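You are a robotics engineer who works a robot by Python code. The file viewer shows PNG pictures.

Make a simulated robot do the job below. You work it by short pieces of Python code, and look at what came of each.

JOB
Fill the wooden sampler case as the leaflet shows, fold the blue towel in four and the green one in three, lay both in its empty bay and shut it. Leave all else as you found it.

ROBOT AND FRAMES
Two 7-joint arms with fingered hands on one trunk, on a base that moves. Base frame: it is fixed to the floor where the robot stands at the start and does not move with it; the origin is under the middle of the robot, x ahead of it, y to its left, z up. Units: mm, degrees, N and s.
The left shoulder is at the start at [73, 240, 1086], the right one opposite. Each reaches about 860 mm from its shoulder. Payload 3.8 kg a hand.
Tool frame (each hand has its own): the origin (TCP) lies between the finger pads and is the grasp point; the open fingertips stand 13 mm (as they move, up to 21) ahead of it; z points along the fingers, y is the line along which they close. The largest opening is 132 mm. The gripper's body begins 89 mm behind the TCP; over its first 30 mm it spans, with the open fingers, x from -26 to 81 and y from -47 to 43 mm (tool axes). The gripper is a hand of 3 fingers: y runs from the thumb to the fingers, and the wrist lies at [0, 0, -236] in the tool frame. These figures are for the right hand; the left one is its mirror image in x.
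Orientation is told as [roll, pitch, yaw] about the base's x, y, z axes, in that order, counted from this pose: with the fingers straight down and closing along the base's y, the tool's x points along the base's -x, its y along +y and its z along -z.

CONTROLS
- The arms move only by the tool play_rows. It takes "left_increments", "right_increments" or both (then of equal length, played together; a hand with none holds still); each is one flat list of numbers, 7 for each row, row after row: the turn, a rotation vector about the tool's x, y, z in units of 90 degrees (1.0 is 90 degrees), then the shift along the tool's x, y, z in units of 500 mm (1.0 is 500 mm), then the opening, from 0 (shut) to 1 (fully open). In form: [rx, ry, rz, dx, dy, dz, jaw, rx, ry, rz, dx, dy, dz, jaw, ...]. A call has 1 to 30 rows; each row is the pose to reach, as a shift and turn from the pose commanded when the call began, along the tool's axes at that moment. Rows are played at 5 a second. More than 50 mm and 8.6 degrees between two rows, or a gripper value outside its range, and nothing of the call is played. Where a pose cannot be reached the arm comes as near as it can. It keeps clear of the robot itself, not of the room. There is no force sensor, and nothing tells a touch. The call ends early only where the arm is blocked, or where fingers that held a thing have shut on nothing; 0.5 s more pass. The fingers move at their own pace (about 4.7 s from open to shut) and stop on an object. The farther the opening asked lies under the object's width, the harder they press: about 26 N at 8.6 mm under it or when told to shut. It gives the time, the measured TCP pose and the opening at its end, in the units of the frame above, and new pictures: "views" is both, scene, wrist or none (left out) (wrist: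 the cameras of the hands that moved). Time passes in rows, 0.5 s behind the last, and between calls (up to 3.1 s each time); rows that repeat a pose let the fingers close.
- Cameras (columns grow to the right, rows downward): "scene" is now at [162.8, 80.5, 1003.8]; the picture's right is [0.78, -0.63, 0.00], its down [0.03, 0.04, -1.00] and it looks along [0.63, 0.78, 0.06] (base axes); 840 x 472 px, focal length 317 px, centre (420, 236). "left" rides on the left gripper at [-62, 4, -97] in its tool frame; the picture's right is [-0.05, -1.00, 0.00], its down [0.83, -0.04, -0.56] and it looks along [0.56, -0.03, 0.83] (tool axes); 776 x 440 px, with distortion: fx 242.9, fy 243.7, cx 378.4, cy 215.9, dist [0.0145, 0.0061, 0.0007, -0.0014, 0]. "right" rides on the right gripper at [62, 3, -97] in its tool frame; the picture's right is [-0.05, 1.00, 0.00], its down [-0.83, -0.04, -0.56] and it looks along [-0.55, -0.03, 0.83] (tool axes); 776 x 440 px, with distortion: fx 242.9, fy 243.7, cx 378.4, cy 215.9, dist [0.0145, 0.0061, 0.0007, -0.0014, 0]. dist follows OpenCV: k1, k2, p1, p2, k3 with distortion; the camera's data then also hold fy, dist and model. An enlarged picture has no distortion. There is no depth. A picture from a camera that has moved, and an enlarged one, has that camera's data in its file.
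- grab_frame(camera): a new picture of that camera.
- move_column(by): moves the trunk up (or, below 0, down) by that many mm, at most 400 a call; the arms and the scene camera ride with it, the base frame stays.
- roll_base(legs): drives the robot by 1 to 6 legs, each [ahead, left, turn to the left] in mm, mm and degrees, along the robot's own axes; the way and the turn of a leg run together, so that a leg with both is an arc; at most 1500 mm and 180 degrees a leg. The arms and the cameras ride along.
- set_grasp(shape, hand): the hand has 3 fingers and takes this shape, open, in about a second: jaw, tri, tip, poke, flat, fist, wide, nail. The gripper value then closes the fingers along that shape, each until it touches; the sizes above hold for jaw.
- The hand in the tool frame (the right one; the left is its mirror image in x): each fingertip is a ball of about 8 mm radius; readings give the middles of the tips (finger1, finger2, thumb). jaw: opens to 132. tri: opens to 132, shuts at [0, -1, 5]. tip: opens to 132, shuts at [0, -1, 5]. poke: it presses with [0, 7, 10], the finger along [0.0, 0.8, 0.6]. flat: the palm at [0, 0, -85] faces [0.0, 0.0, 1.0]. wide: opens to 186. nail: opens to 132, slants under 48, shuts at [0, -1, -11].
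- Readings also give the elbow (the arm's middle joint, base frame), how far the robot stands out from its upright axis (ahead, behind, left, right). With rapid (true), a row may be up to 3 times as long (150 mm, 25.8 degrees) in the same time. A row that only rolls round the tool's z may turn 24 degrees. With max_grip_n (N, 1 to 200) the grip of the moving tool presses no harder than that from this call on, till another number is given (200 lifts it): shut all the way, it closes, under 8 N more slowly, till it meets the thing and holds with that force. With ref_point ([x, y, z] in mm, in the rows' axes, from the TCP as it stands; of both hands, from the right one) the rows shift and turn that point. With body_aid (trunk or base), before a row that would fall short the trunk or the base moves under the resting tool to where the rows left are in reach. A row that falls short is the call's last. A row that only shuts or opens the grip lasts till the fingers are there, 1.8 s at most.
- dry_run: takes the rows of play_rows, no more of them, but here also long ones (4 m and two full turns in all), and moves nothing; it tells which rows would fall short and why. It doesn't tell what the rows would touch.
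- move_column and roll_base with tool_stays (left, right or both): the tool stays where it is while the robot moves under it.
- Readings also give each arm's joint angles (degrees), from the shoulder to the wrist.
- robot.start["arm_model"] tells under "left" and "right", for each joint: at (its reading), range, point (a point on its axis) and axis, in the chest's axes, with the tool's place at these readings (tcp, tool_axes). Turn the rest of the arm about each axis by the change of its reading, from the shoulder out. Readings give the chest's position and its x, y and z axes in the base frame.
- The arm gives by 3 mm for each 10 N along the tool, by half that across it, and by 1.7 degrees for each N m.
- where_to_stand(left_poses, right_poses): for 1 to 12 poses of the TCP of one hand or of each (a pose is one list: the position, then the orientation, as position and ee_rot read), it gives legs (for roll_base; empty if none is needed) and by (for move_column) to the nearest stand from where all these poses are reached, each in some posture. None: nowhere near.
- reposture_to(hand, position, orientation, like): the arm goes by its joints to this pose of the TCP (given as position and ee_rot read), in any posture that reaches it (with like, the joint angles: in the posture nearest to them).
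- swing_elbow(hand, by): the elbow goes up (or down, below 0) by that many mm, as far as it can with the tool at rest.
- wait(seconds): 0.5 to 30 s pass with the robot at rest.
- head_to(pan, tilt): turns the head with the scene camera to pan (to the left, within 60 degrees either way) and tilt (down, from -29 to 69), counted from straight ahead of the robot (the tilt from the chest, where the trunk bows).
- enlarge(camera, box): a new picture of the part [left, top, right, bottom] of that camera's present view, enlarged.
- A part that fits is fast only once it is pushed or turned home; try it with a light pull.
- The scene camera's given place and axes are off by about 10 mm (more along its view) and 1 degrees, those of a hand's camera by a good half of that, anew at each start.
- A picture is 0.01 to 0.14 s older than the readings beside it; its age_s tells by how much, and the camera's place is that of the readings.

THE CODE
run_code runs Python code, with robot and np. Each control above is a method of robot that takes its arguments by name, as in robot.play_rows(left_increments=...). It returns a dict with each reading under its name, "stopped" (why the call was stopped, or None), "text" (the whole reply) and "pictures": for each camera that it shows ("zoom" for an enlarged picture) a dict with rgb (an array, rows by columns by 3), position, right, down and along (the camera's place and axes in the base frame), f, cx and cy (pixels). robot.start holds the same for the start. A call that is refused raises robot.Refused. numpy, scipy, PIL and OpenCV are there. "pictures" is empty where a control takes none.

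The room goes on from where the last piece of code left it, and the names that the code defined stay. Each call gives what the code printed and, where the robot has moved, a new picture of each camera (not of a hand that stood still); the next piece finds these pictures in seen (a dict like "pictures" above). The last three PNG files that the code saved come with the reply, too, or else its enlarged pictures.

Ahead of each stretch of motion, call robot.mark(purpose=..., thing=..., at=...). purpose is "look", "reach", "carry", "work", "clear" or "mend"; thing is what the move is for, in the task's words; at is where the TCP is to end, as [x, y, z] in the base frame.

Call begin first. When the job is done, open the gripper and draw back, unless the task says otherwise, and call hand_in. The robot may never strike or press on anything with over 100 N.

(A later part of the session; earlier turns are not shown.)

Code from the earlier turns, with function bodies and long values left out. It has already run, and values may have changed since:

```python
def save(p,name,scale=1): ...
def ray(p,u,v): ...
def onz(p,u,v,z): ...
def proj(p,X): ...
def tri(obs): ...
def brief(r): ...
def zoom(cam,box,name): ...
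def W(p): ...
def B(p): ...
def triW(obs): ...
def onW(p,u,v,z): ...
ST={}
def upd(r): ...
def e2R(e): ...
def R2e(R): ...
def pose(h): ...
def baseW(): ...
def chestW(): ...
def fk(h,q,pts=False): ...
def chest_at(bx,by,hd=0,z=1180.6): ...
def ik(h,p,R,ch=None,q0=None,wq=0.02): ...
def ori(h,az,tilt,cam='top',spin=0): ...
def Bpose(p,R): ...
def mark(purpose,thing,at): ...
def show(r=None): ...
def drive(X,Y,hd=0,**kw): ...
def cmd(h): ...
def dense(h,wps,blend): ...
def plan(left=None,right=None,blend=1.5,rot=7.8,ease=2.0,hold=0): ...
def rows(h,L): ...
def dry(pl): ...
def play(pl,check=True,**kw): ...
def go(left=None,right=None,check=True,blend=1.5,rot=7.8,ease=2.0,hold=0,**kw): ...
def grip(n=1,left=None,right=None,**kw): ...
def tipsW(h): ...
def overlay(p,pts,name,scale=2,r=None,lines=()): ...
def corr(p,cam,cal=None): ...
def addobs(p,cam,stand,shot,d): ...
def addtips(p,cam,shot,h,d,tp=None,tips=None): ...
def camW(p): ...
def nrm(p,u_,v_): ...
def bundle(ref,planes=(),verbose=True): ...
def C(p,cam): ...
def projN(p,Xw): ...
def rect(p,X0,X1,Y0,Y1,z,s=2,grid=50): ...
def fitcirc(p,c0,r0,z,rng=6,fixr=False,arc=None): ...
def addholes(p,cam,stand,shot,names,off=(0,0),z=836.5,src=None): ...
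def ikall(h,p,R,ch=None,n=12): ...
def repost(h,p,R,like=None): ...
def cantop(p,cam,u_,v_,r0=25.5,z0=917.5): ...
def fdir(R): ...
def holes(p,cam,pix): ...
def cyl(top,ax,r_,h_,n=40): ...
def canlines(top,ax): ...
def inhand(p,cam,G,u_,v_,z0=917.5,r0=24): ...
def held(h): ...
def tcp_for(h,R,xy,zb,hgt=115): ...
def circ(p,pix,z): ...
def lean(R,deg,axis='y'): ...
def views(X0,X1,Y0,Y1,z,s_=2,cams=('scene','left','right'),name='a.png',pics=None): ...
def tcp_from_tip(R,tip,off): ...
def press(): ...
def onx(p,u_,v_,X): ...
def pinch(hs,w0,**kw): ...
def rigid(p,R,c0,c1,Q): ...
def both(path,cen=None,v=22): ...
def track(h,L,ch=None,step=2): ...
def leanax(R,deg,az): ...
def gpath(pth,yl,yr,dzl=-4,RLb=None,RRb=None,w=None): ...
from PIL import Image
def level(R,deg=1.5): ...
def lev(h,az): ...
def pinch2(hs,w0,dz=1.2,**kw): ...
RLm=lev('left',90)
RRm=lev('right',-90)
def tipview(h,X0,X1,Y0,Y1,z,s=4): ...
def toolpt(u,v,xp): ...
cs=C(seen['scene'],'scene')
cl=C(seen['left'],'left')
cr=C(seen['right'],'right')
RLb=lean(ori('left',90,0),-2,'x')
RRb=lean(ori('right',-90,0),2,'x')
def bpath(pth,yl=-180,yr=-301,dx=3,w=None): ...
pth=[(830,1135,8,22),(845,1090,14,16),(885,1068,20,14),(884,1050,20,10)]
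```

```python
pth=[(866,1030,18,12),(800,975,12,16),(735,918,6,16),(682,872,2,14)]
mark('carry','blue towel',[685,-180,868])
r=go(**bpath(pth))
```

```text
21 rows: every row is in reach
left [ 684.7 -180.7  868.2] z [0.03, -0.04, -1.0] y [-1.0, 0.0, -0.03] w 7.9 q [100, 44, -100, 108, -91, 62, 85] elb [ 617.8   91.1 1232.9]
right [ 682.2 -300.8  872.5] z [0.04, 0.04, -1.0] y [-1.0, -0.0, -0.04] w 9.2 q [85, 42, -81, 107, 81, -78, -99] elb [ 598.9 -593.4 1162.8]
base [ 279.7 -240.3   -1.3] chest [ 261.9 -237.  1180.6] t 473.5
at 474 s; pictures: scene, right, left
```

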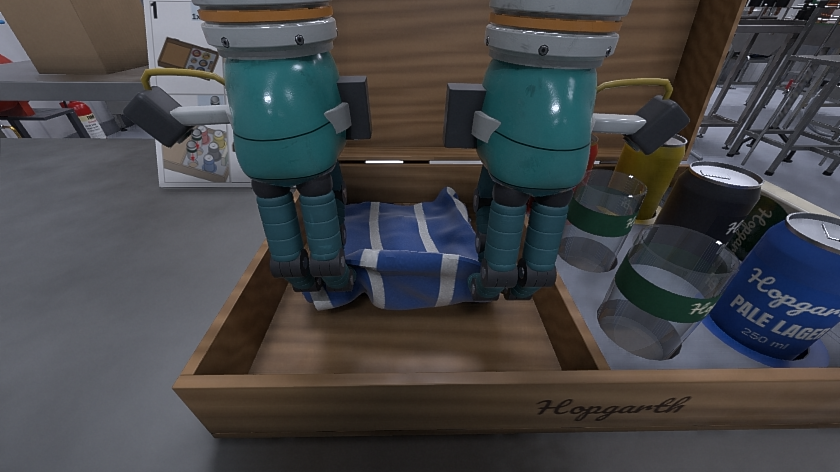

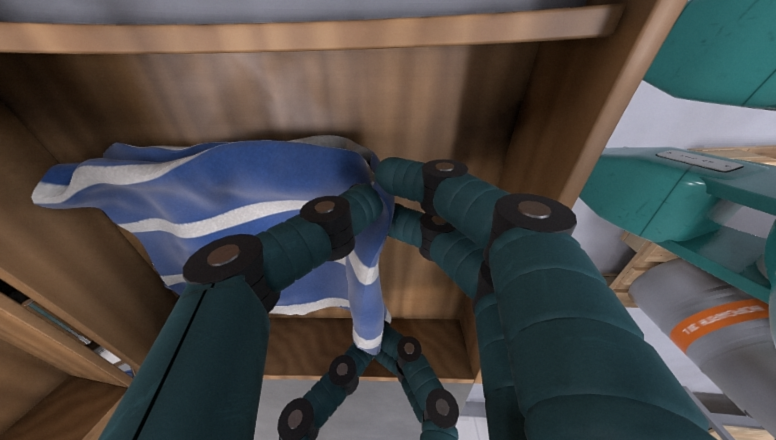

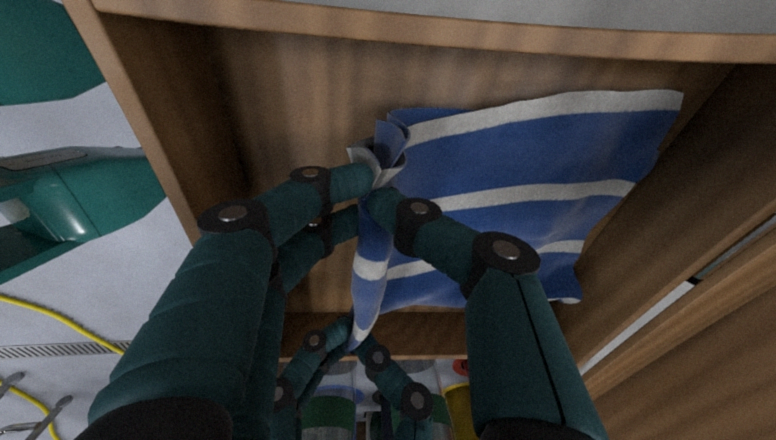

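```python
a=rect(C(seen['left'],'left'),590,910,-370,-100,813,2.2); b=rect(C(seen['right'],'right'),590,910,-370,-100,818,2.2)
Image.fromarray(np.hstack([a,b])).save('r2.png')
z=zoom('scene',[270,170,550,330],'z1.png')
```

```text
at 476 s; pictures: r2.png, z1.png
```

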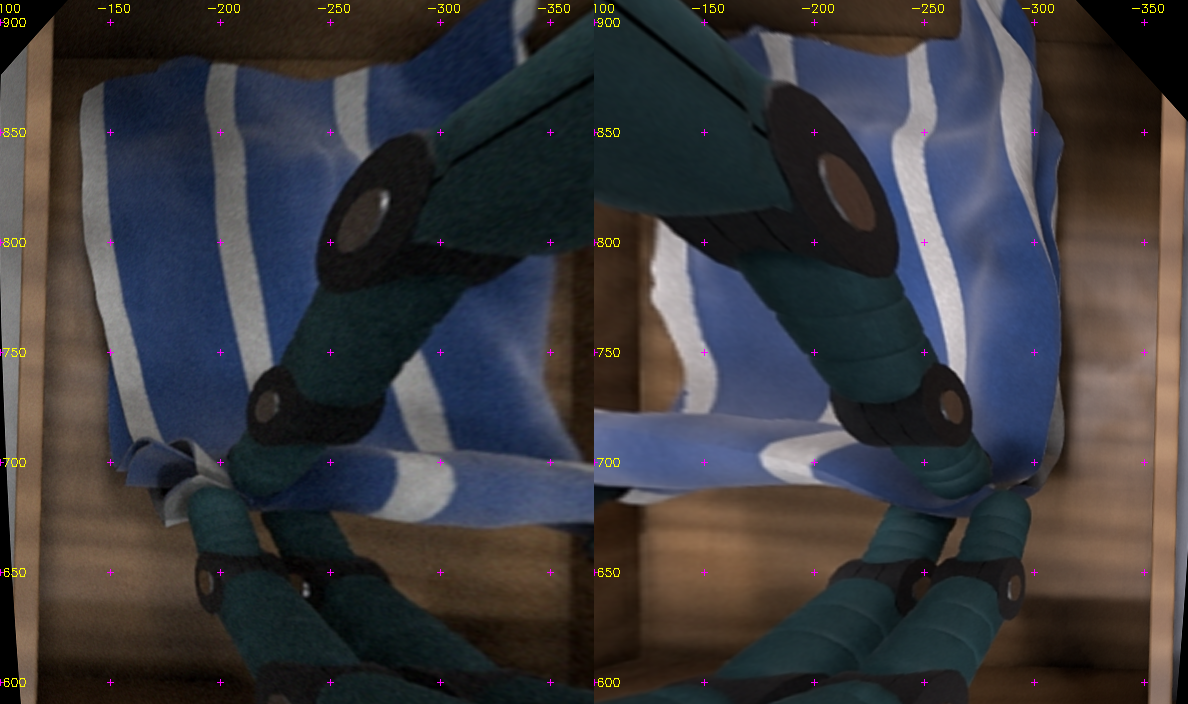

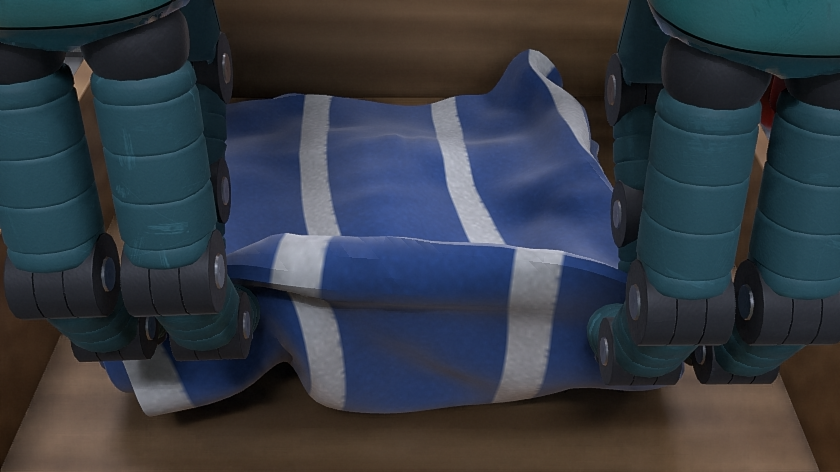

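```python
pth=[(662,872,6,8),(653,859,10,6)]
mark('carry','blue towel',[656,-180,855])
r=go(**bpath(pth)); print(press())
z=zoom('scene',[230,170,590,400],'z1.png')
```

```text
8 rows: every row is in reach
left [ 656.  -180.9  855.8] z [0.17, -0.04, -0.98] y [-0.98, -0.0, -0.17] w 7.9 q [100, 44, -103, 119, -108, 61, 102] elb [ 618.7   91.1 1231.1]
right [ 653.2 -300.7  859.5] z [0.17, 0.04, -0.98] y [-0.98, -0.0, -0.17] w 7.3 q [84, 43, -84, 119, 68, -77, -86] elb [ 594.8 -601.7 1155.1]
base [ 279.6 -240.3   -1.3] chest [ 261.8 -236.8 1180.6] t 478.1
{'left': [0.0, -0.9, 0.8], 'right': [0.2, 0.3, 0.5]}
at 478 s; pictures: scene, right, left, z1.png
```

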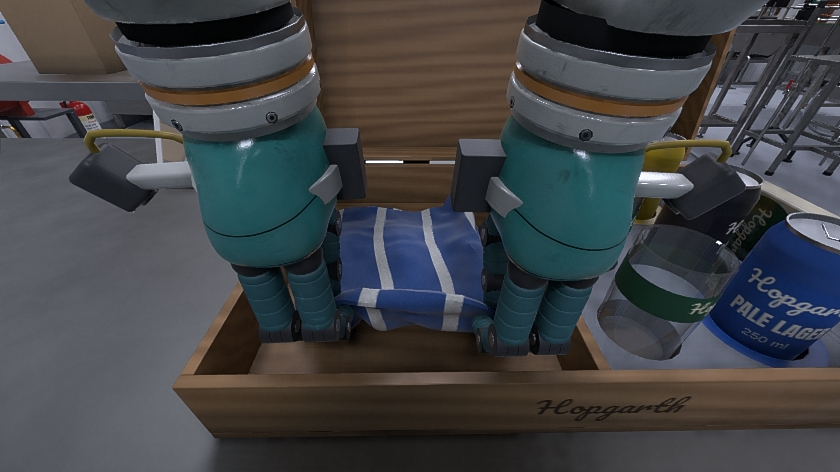

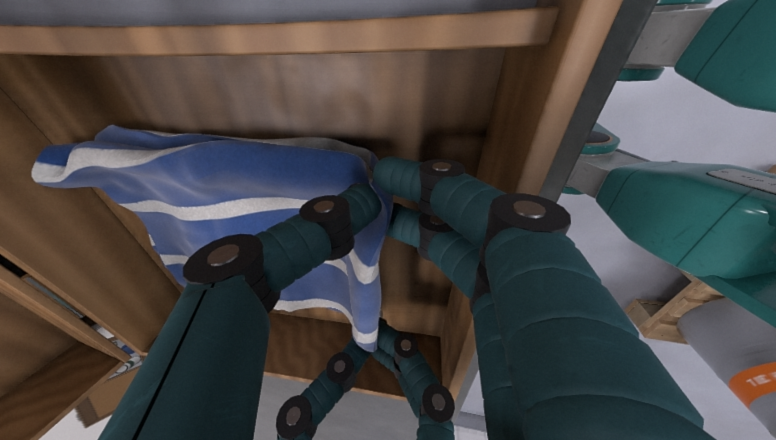

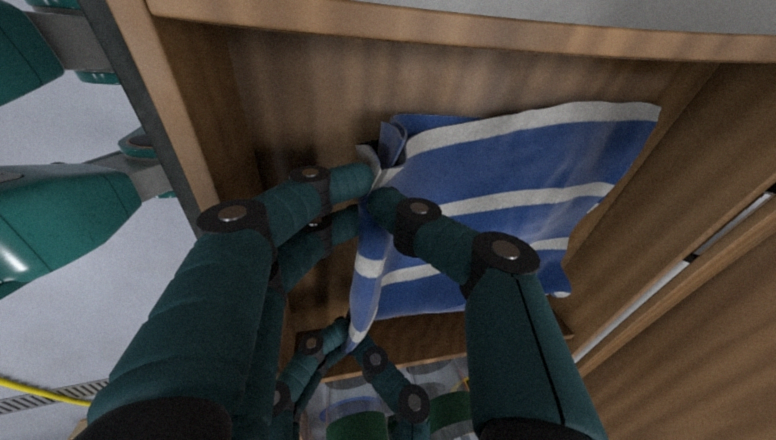

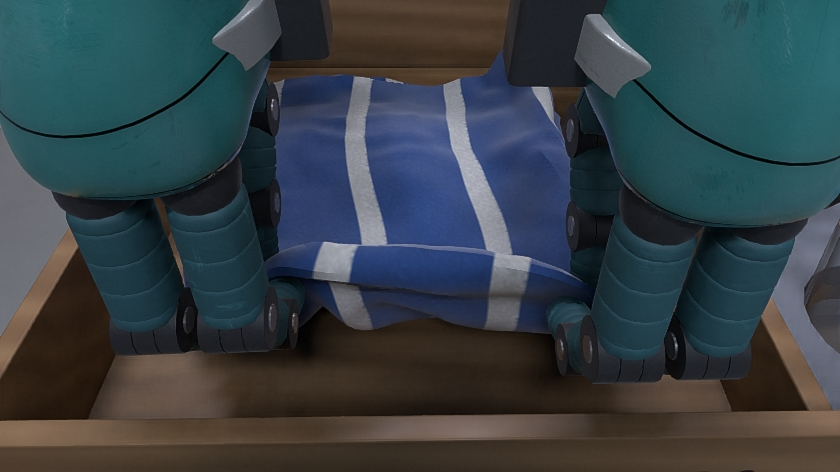

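```python
mark('clear','blue towel',[665,-150,985])
grip(2,left=22,right=22); print(press())
wp=bpath([(654,885,10,10),(660,930,6,20)],w=28)
wp['left'].append(([670,-130,990],RLb,36,25)); wp['right'].append(([665,-300,994],RRb,36,25))
r=go(**wp)
```

```text
{'left': (22.1, [[-11.2, 19.1, 4.7], [12.5, 20.2, 6.4], [0.5, -21.2, 3.5]]), 'right': (22.1, [[12.1, 19.3, 5.6], [-12.5, 19.3, 5.9], [0.5, -19.9, 4.1]])}
{'left': [0.2, -0.0, 0.6], 'right': [0.1, -0.2, 0.2]}
11 rows: every row is in reach
left [ 670.1 -129.3  990.8] z [0.0, -0.04, -1.0] y [-1.0, -0.0, -0.0] w 33.7 q [109, 60, -93, 116, -76, 72, 77] elb [ 574.7  152.7 1300.9]
right [ 665.6 -300.2  994.5] z [-0.0, 0.04, -1.0] y [-1.0, -0.0, 0.0] w 34.3 q [96, 47, -72, 110, 97, -87, -98] elb [ 595.2 -599.9 1230.9]
base [ 279.7 -240.3   -1.3] chest [ 261.9 -237.1 1180.6] t 482.1
at 482 s; pictures: scene, right, left
```

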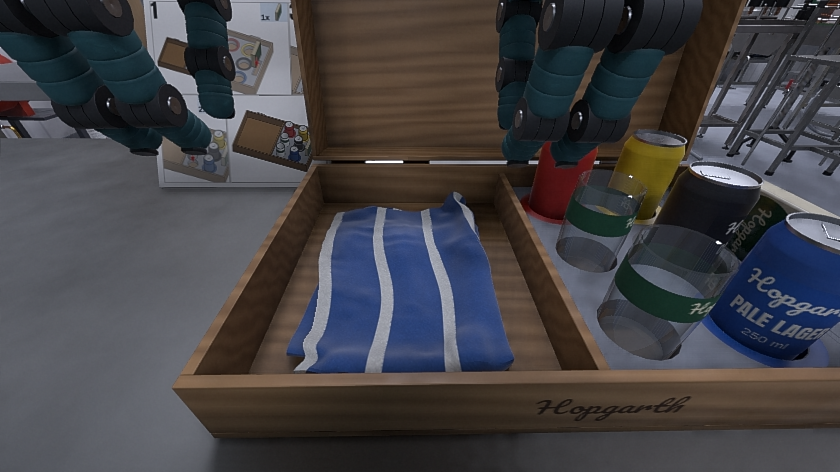

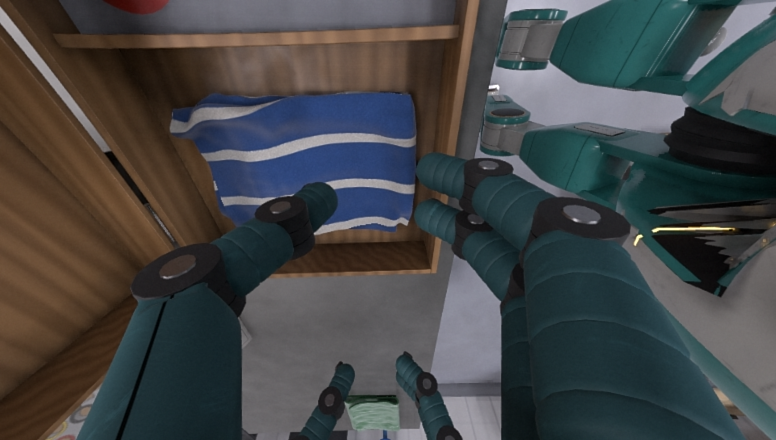

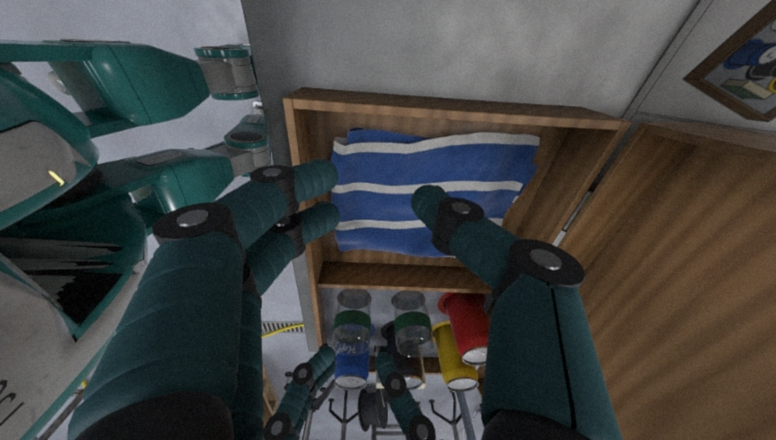

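```python
a=rect(C(seen['left'],'left'),590,910,-370,-100,815,2.2); b=rect(C(seen['right'],'right'),590,910,-370,-100,820,2.2)
Image.fromarray(np.hstack([a,b])).save('r2.png')
z=zoom('scene',[310,175,510,288],'z1.png'); z=zoom('right',[150,70,330,240],'z2.png')
```

```text
at 482 s; pictures: r2.png, z1.png, z2.png
```

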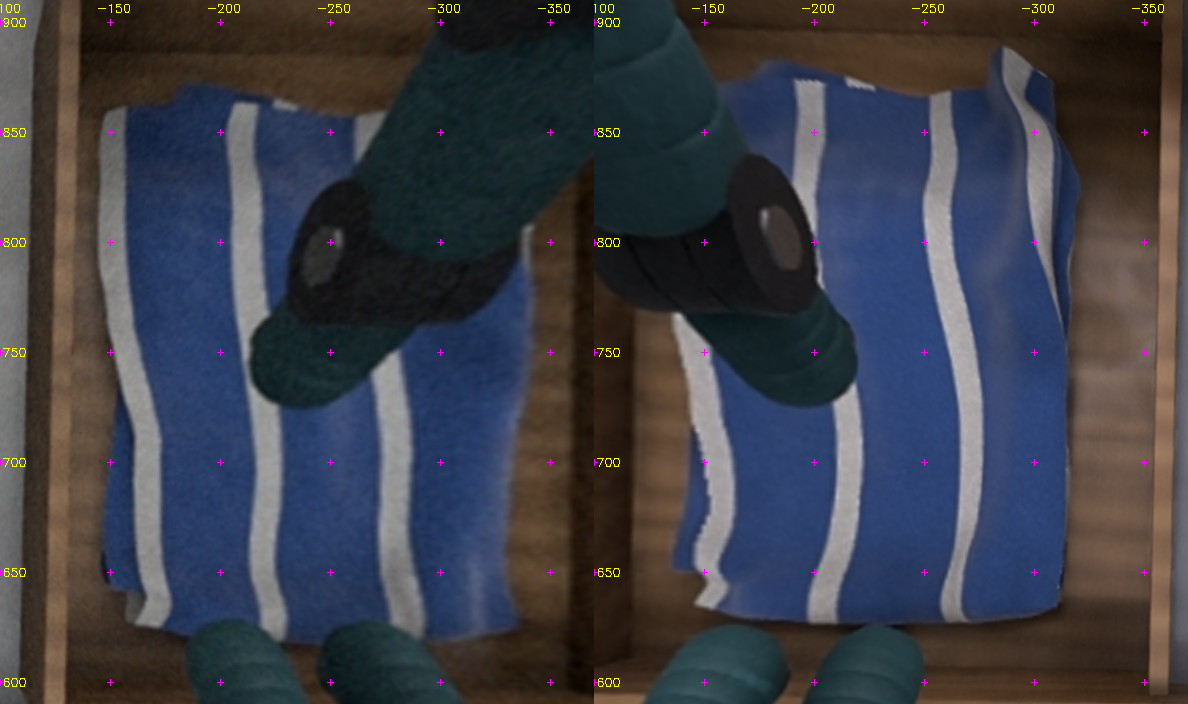

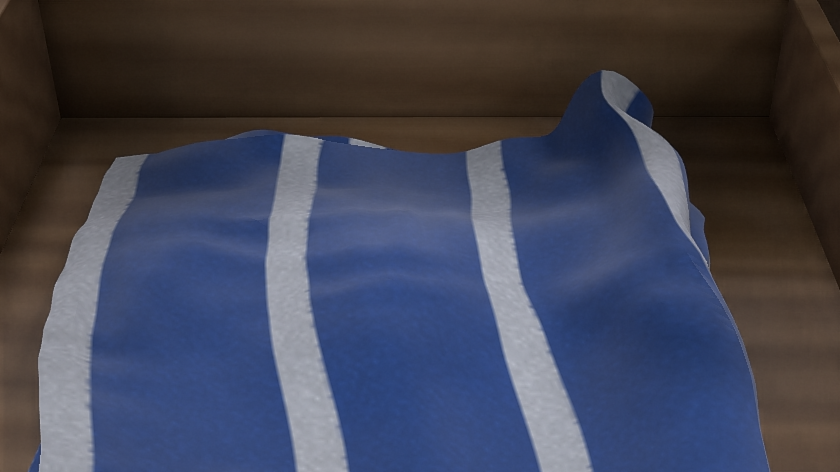

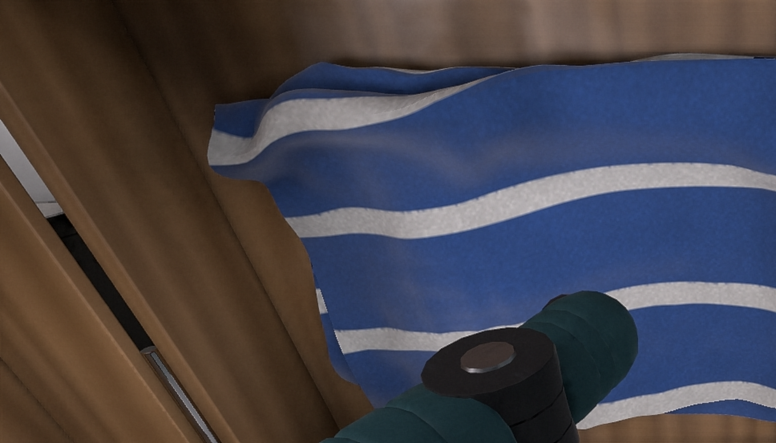

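```python
mark('reach','green towel',[670,580,990])
r=drive(280,470,0); show(r)
r=upd(robot.head_to(pan=22,tilt=42))
```

```text
left [671.3 601.1 990.5] z [0.0, -0.03, -1.0] y [-1.0, 0.0, -0.0] w 33.7 q [109, 59, -93, 116, -76, 72, 77] elb [ 577.8  884.3 1301. ]
right [666.4 430.8 994.1] z [-0.0, 0.04, -1.0] y [-1.0, -0.0, 0.0] w 34.3 q [96, 47, -72, 111, 96, -87, -98] elb [ 596.2  131.3 1230.9]
base [278.7 492.   -1.4] chest [ 263.7  494.7 1180.7] t 488.9
at 490 s; pictures: scene, right, left
```

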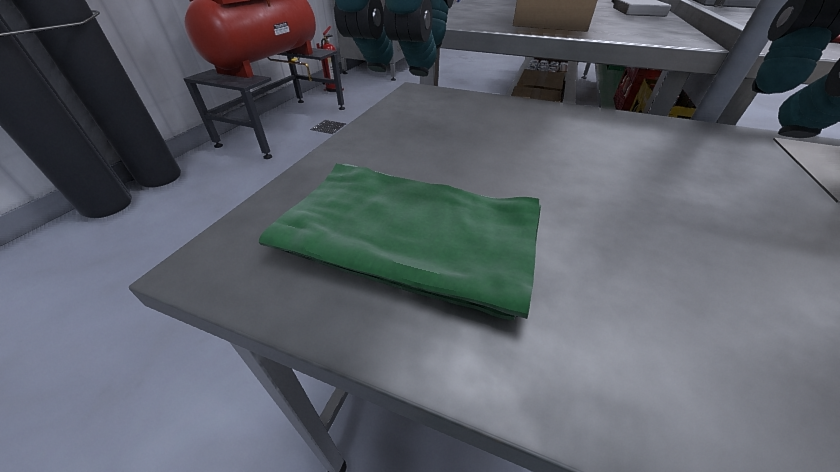

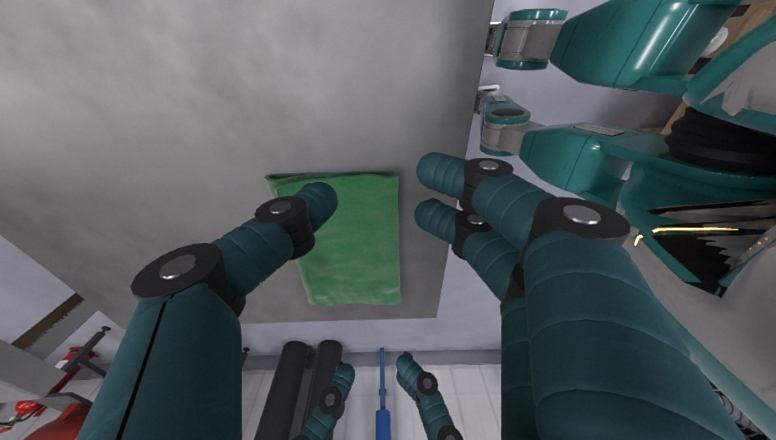

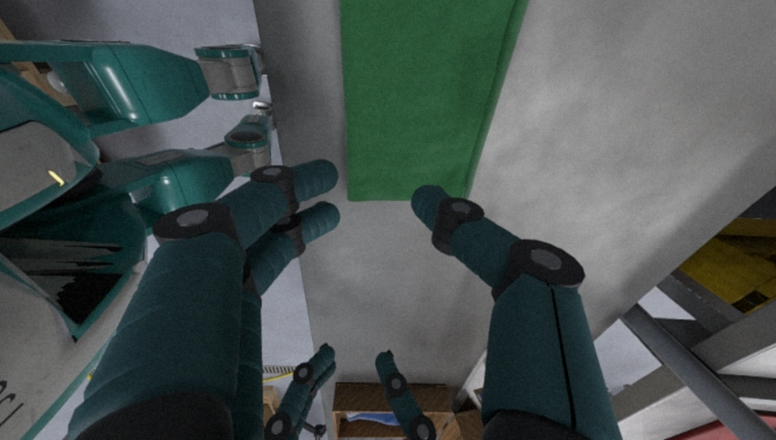

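```python
cs=C(seen['scene'],'scene')
a=rect(cs,600,860,480,800,815,2.2); b=rect(C(seen['right'],'right'),600,860,480,800,818,2.2)
Image.fromarray(np.hstack([a,b])).save('r2.png')
z=zoom('scene',[400,240,560,335],'z1.png'); z2=zoom('scene',[240,200,420,305],'z2.png')
```

```text
at 490 s; pictures: r2.png, z1.png, z2.png
```

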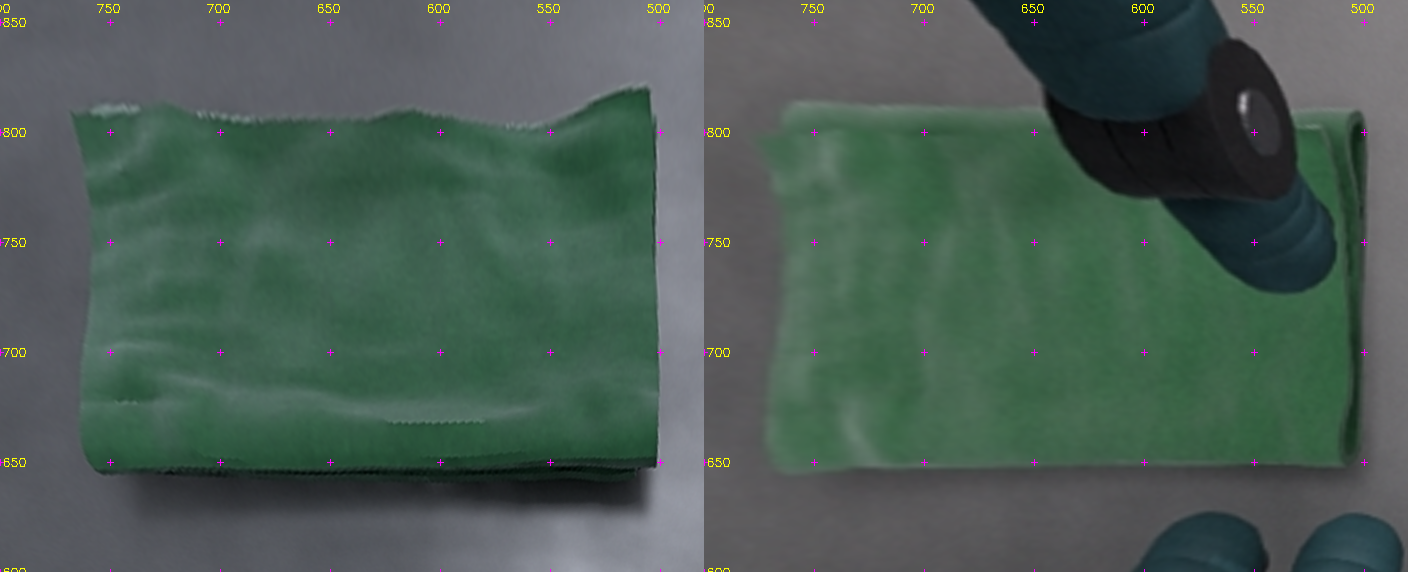

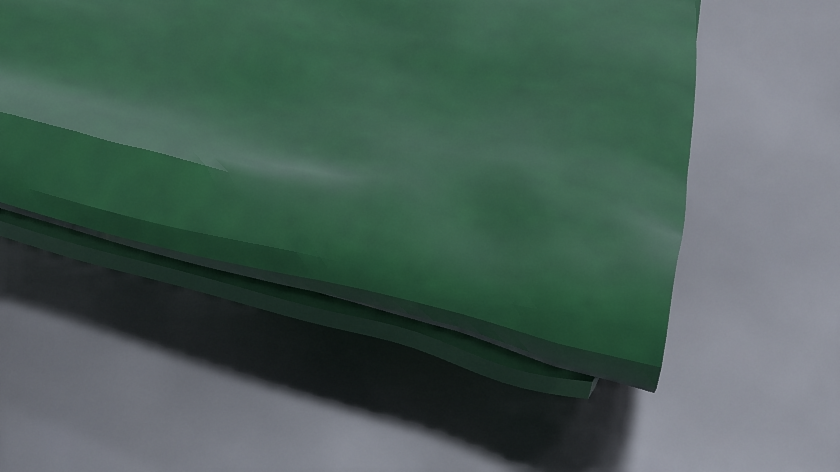

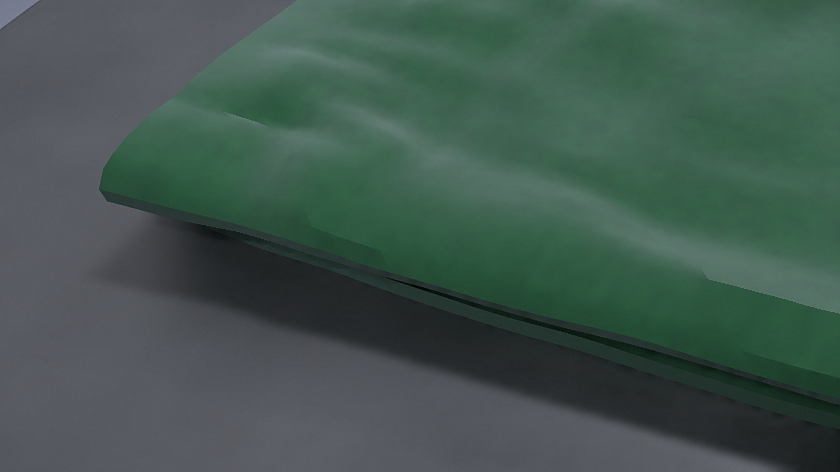

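```python
mark('reach','green towel',[700,722,822])
r=go(left=[([685,690,930],None,44,30),([700,722,860],RLm,48,22)],right=[([685,510,935],None,44,30),([697,537,864],RRm,48,22)])
```

```text
10 rows: every row is in reach
left [699.6 722.3 860.2] z [-0.02, 0.0, -1.0] y [-1.0, 0.0, 0.02] w 46.2 q [93, 67, -102, 110, -88, 62, 61] elb [ 554.8  940.1 1236. ]
right [697.5 536.6 863.9] z [-0.03, 0.0, -1.0] y [-1.0, -0.0, 0.03] w 45.5 q [90, 22, -82, 84, 86, -80, -101] elb [ 621.1  253.8 1155.1]
base [278.7 492.1  -1.4] chest [ 263.   495.4 1180.8] t 492.6
at 493 s; pictures: scene, right, left
```

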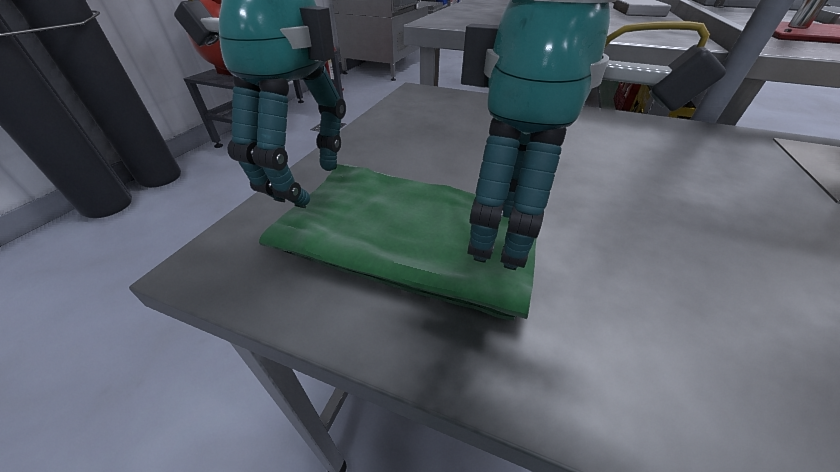

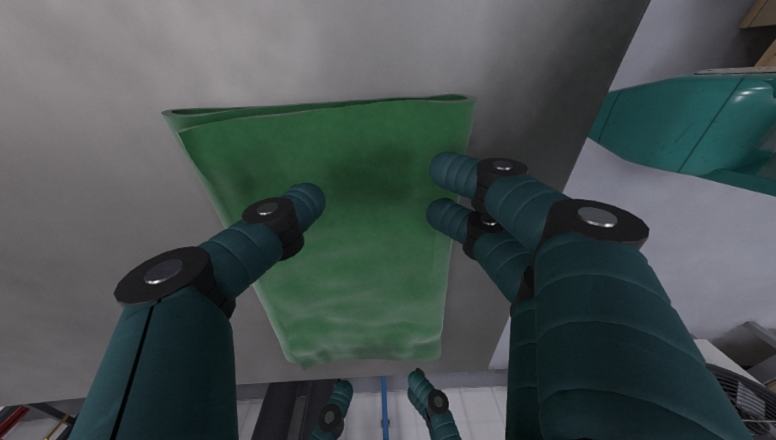

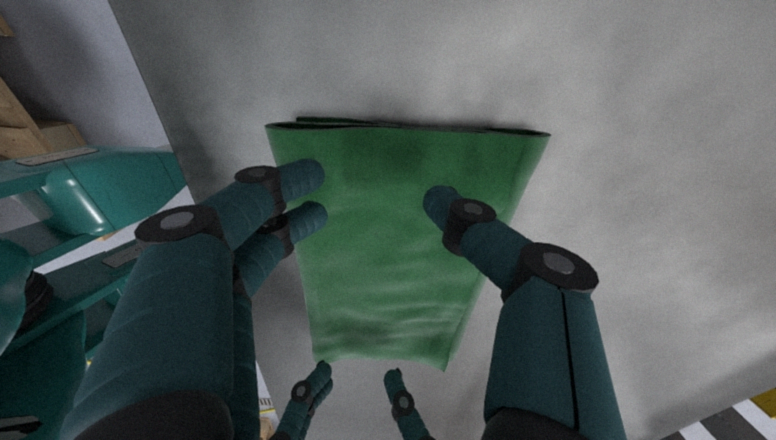

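```python
Image.fromarray(np.hstack([tipview('left',620,830,670,790,806,4),tipview('right',620,830,470,590,812,4)])).save('r.png')
z=zoom('left',[240,40,600,230],'z1.png'); z2=zoom('right',[150,40,510,230],'z2.png')
```

```text
at 493 s; pictures: r.png, z1.png, z2.png
```

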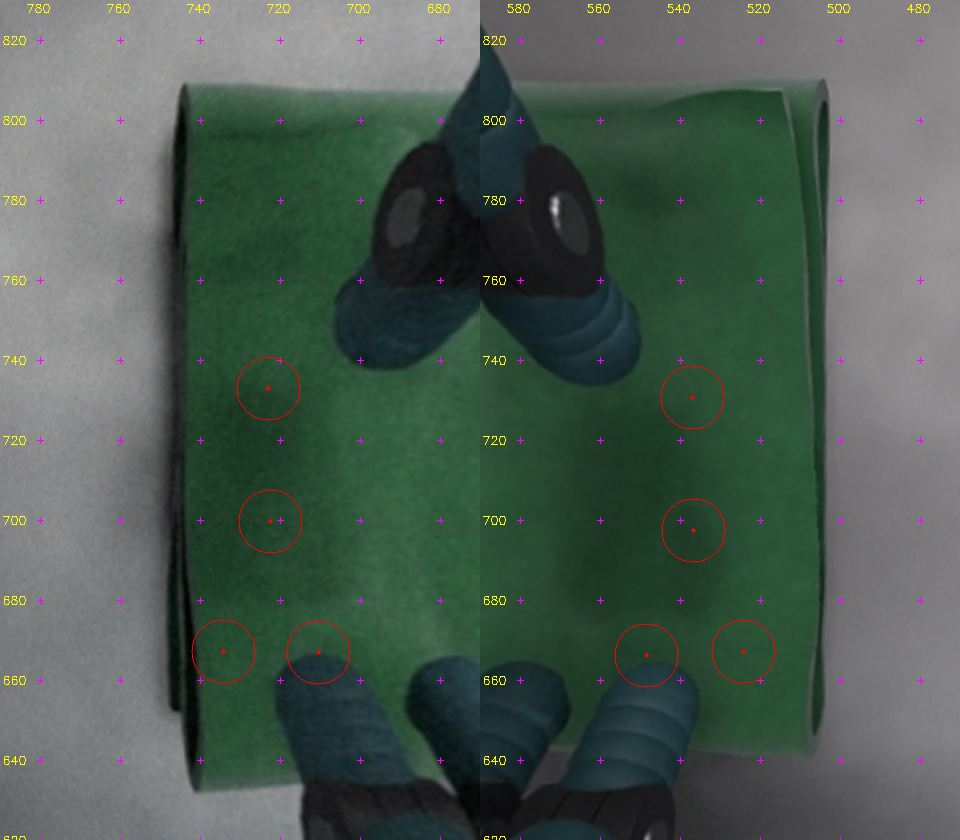

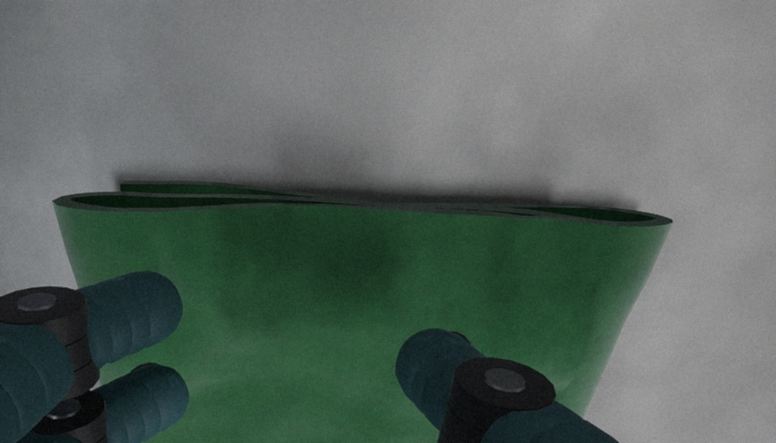

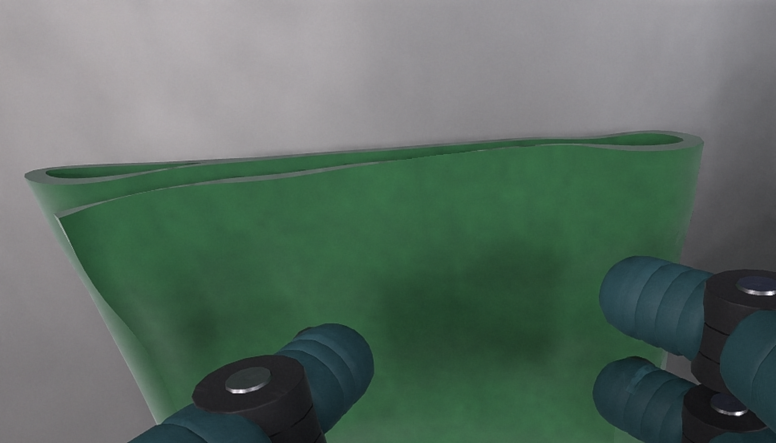

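```python
r=go(left=[([695,718,832],RLm,45,12),([695,718,813.5],RLm,45,5)],right=[([695,535,837],RRm,45,12),([695,535,818.8],RRm,45,5)],hold=1); print(press()); print(tipsW('left'),tipsW('right'))
```

```text
10 rows: every row is in reach
left [695.2 717.9 819. ] z [-0.02, 0.0, -1.0] y [-1.0, 0.0, 0.02] w 45.2 q [89, 64, -103, 108, -93, 59, 63] elb [ 564.5  932.7 1212. ]
right [695.3 535.3 824.5] z [-0.02, 0.0, -1.0] y [-1.0, 0.0, 0.02] w 46.2 q [87, 20, -84, 82, 83, -77, -102] elb [ 617.3  256.9 1131. ]
base [278.7 492.1  -1.4] chest [ 261.4  494.9 1181.1] t 495.1
{'left': [0.2, -0.1, 5.5], 'right': [0.3, 0.3, 5.7]}
[array([665.4, 729.5, 814.5]), array([664.6, 706.2, 814.9]), array([726. , 718.7, 814.6])] [array([665.5, 523.2, 820.5]), array([665.1, 546.8, 820.6]), array([726.1, 534.7, 820.9])]
at 495 s; pictures: scene, right, left
```

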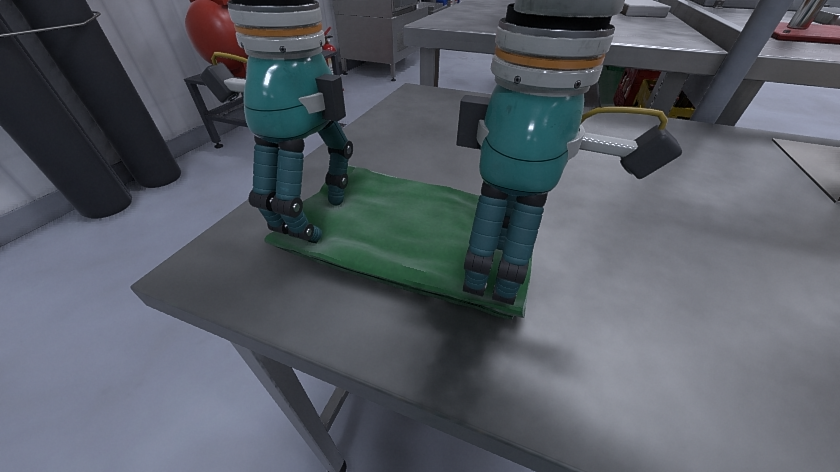

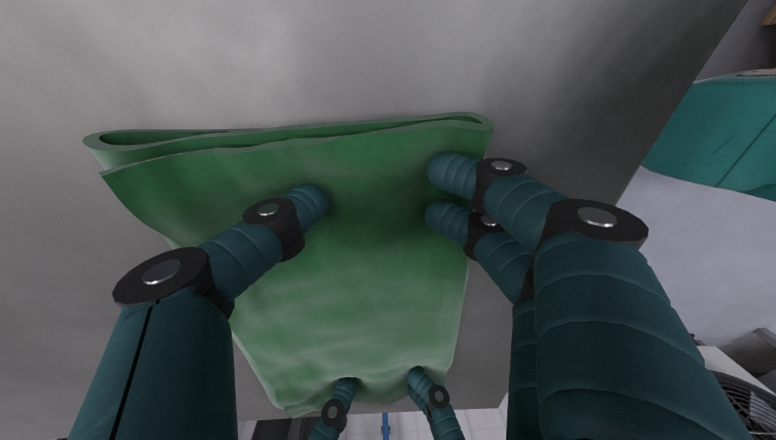

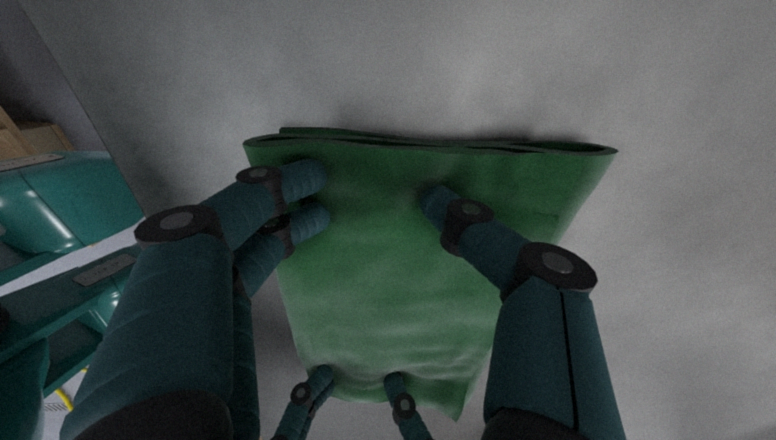

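```python
mark('carry','green towel',[695,718,855])
pinch2(['left','right'],45,dz=-2.0)
r=go(left=[([697,718,850],RLm,0,8)],right=[([697,535,855],RRm,0,8)])
print(ST['left_fingertips'],ST['right_fingertips'])
z=zoom('left',[240,60,600,260],'z1.png'); z2=zoom('right',[150,60,510,260],'z2.png'); z3=zoom('scene',[250,150,570,330],'z3.png')
```

```text
left [695.1 716.8 819.2] z [-0.02, -0.0, -1.0] y [-1.0, 0.0, 0.02] w 18.8 q [89, 64, -102, 108, -92, 59, 63] elb [ 564.5  932.7 1212. ]
right [695.1 535.9 824.4] z [-0.02, 0.0, -1.0] y [-1.0, -0.0, 0.02] w 15.8 q [87, 20, -84, 82, 83, -77, -101] elb [ 617.8  257.7 1131.1]
base [278.7 492.1  -1.4] chest [ 262.3  495.2 1180.7] t 497.9
{'left': [0.1, -1.2, 3.7], 'right': [0.1, 0.9, 3.6]} {'left': [[-11.7, 13.9, 3.8], [12.4, 14.0, 3.9], [-0.5, -11.0, 1.2]], 'right': [[11.5, 13.3, 1.9], [-11.3, 10.8, 3.4], [-0.3, -10.3, 1.5]]}
7 rows: every row is in reach
left [697.  717.4 850.6] z [-0.02, -0.0, -1.0] y [-1.0, 0.0, 0.02] w 16.8 q [92, 66, -101, 110, -90, 62, 62] elb [ 558.6  938.2 1228. ]
right [696.9 535.4 855.5] z [-0.02, -0.0, -1.0] y [-1.0, 0.0, 0.02] w 11.9 q [89, 22, -82, 84, 85, -80, -101] elb [ 621.1  253.8 1147.9]
base [278.7 492.2  -1.4] chest [ 263.5  495.3 1181. ] t 499.7
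[[-12.9, 13.6, 4.0], [12.5, 13.4, 4.5], [-0.5, -11.0, 1.2]] [[12.2, 11.3, 4.5], [-12.2, 10.1, 4.3], [0.4, -8.9, 0.9]]
at 500 s; pictures: scene, right, left, z1.png, z2.png, z3.png
```

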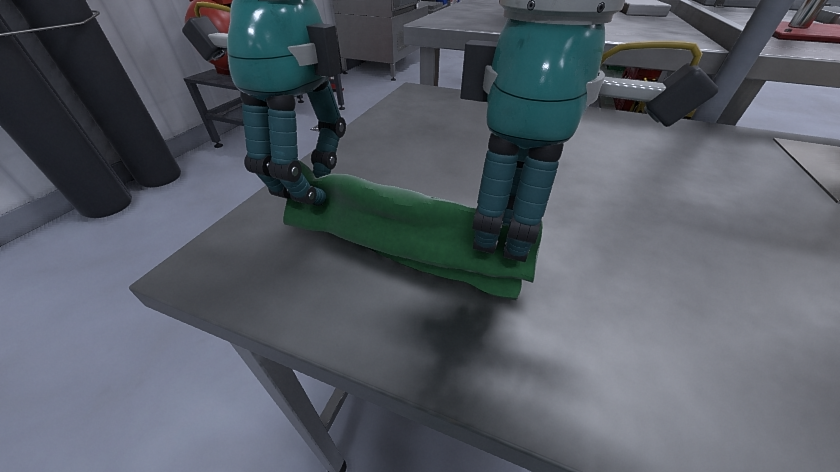

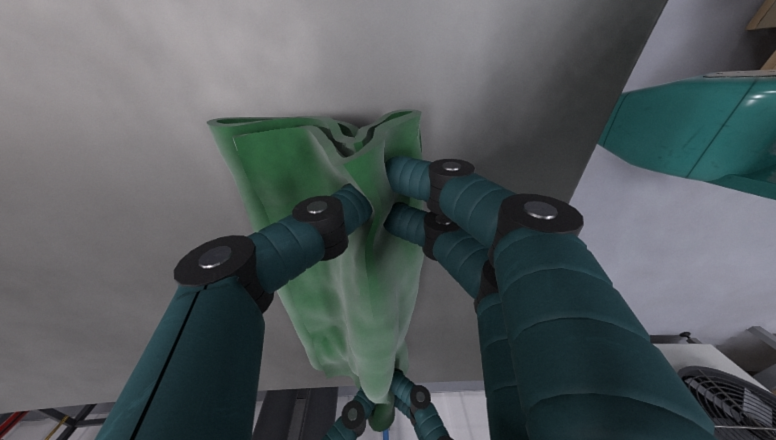

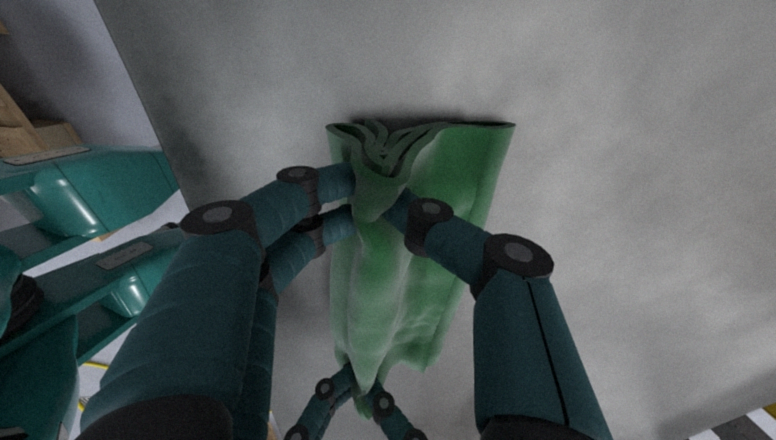

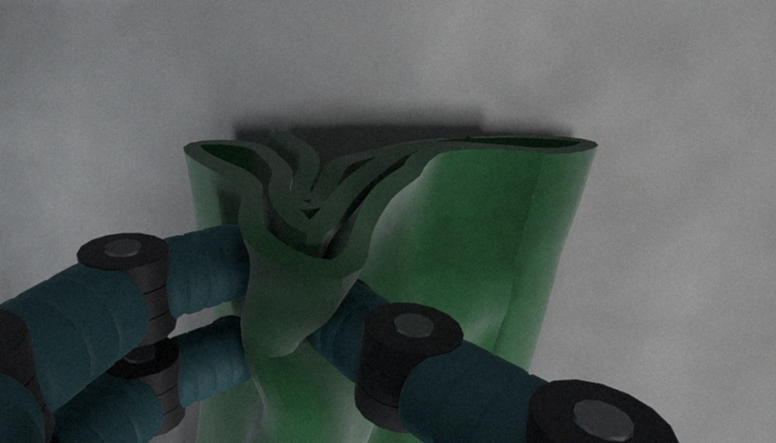

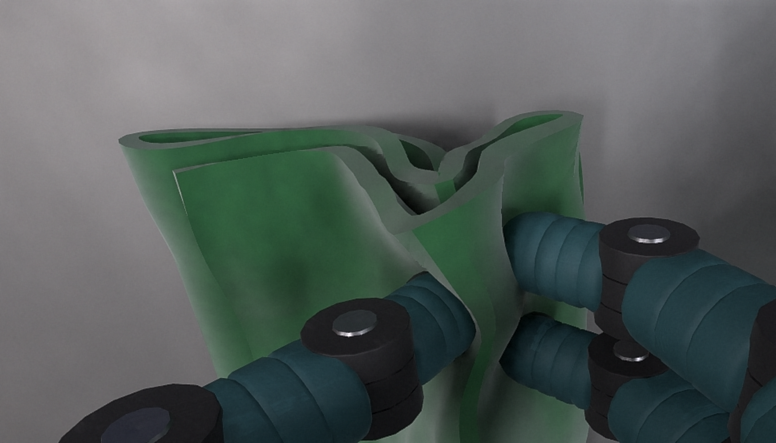

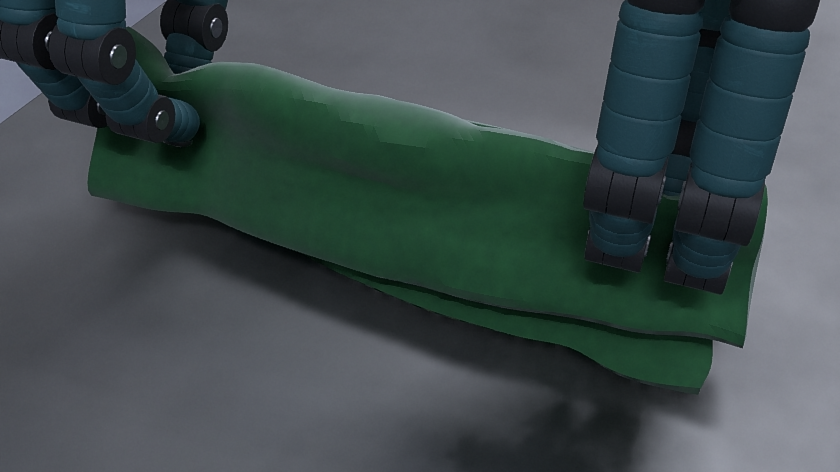

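```python
r=go(left=[([700,718,877],RLm,0,8)],right=[([700,535,882],RRm,0,8)])
z2=zoom('right',[190,60,500,235],'z2.png'); z3=zoom('scene',[250,130,570,310],'z3.png')
```

```text
6 rows: every row is in reach
left [699.9 718.1 877. ] z [-0.02, -0.0, -1.0] y [-1.0, 0.0, 0.02] w 16.8 q [95, 67, -101, 110, -86, 64, 61] elb [ 553.7  939.4 1244.8]
right [699.6 534.9 882.1] z [-0.02, -0.0, -1.0] y [-1.0, -0.0, 0.02] w 10.6 q [91, 23, -80, 85, 87, -82, -101] elb [ 621.7  251.7 1162. ]
base [278.7 492.1  -1.4] chest [ 262.7  495.7 1181.2] t 501.4
at 502 s; pictures: scene, right, left, z2.png, z3.png
```

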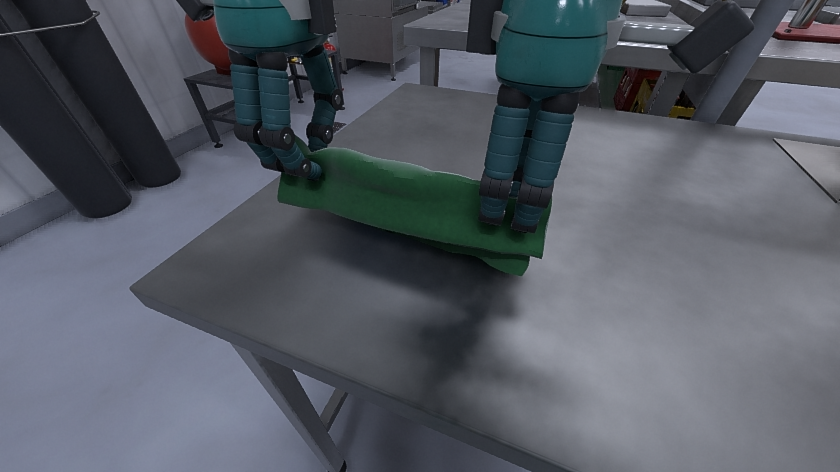

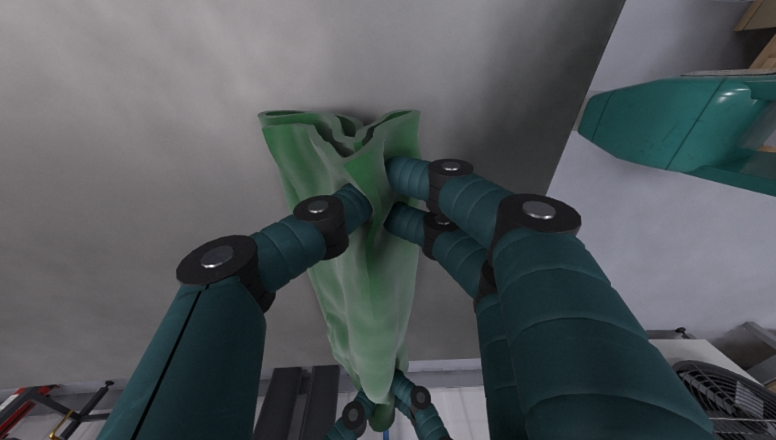

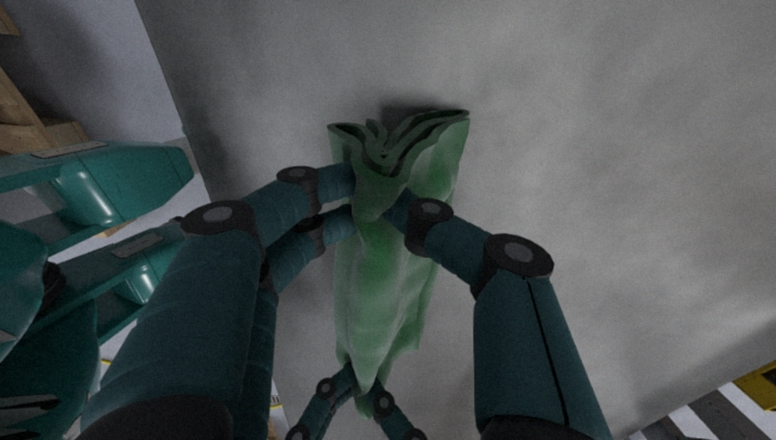

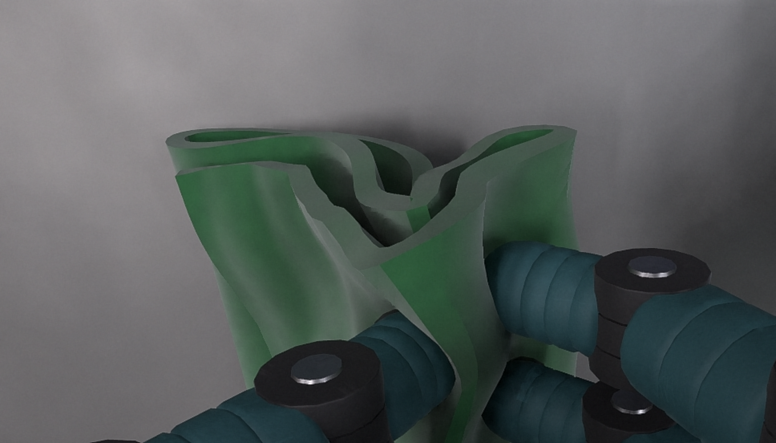

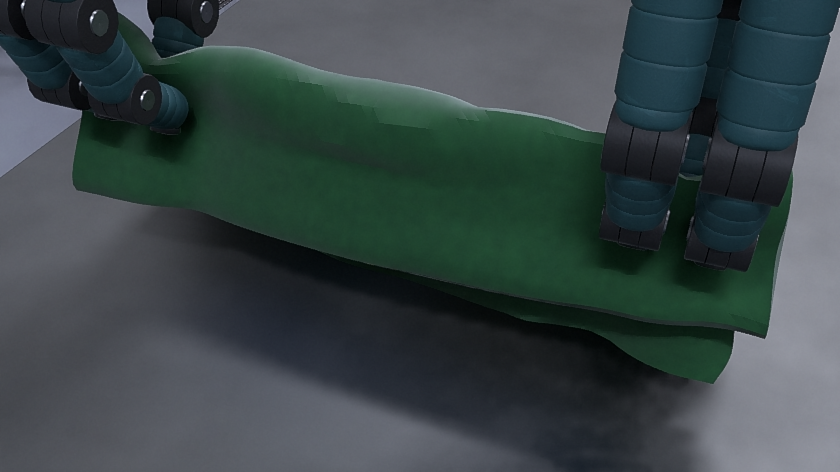

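```python
mark('carry','green towel',[725,718,960])
r=go(left=[([712,718,915],RLm,0,12),([725,718,958],RLm,0,14)],right=[([712,535,920],RRm,0,12),([725,535,963],RRm,0,14)])
z2=zoom('right',[230,60,500,212],'z2.png'); z3=zoom('scene',[240,40,600,243],'z3.png'); z1=zoom('left',[260,70,530,222],'z1.png')
```

```text
9 rows: every row is in reach
left [725.2 718.1 958. ] z [-0.02, 0.0, -1.0] y [-1.0, 0.0, 0.02] w 16.8 q [102, 70, -96, 107, -78, 74, 56] elb [ 546.4  939.  1276. ]
right [724.9 535.2 963.1] z [-0.02, -0.0, -1.0] y [-1.0, -0.0, 0.02] w 10.6 q [98, 24, -75, 81, 94, -89, -105] elb [ 624.5  255.9 1206.9]
base [278.7 492.1  -1.4] chest [ 263.7  495.4 1180.6] t 503.9
at 504 s; pictures: scene, right, left, z2.png, z3.png, z1.png
```

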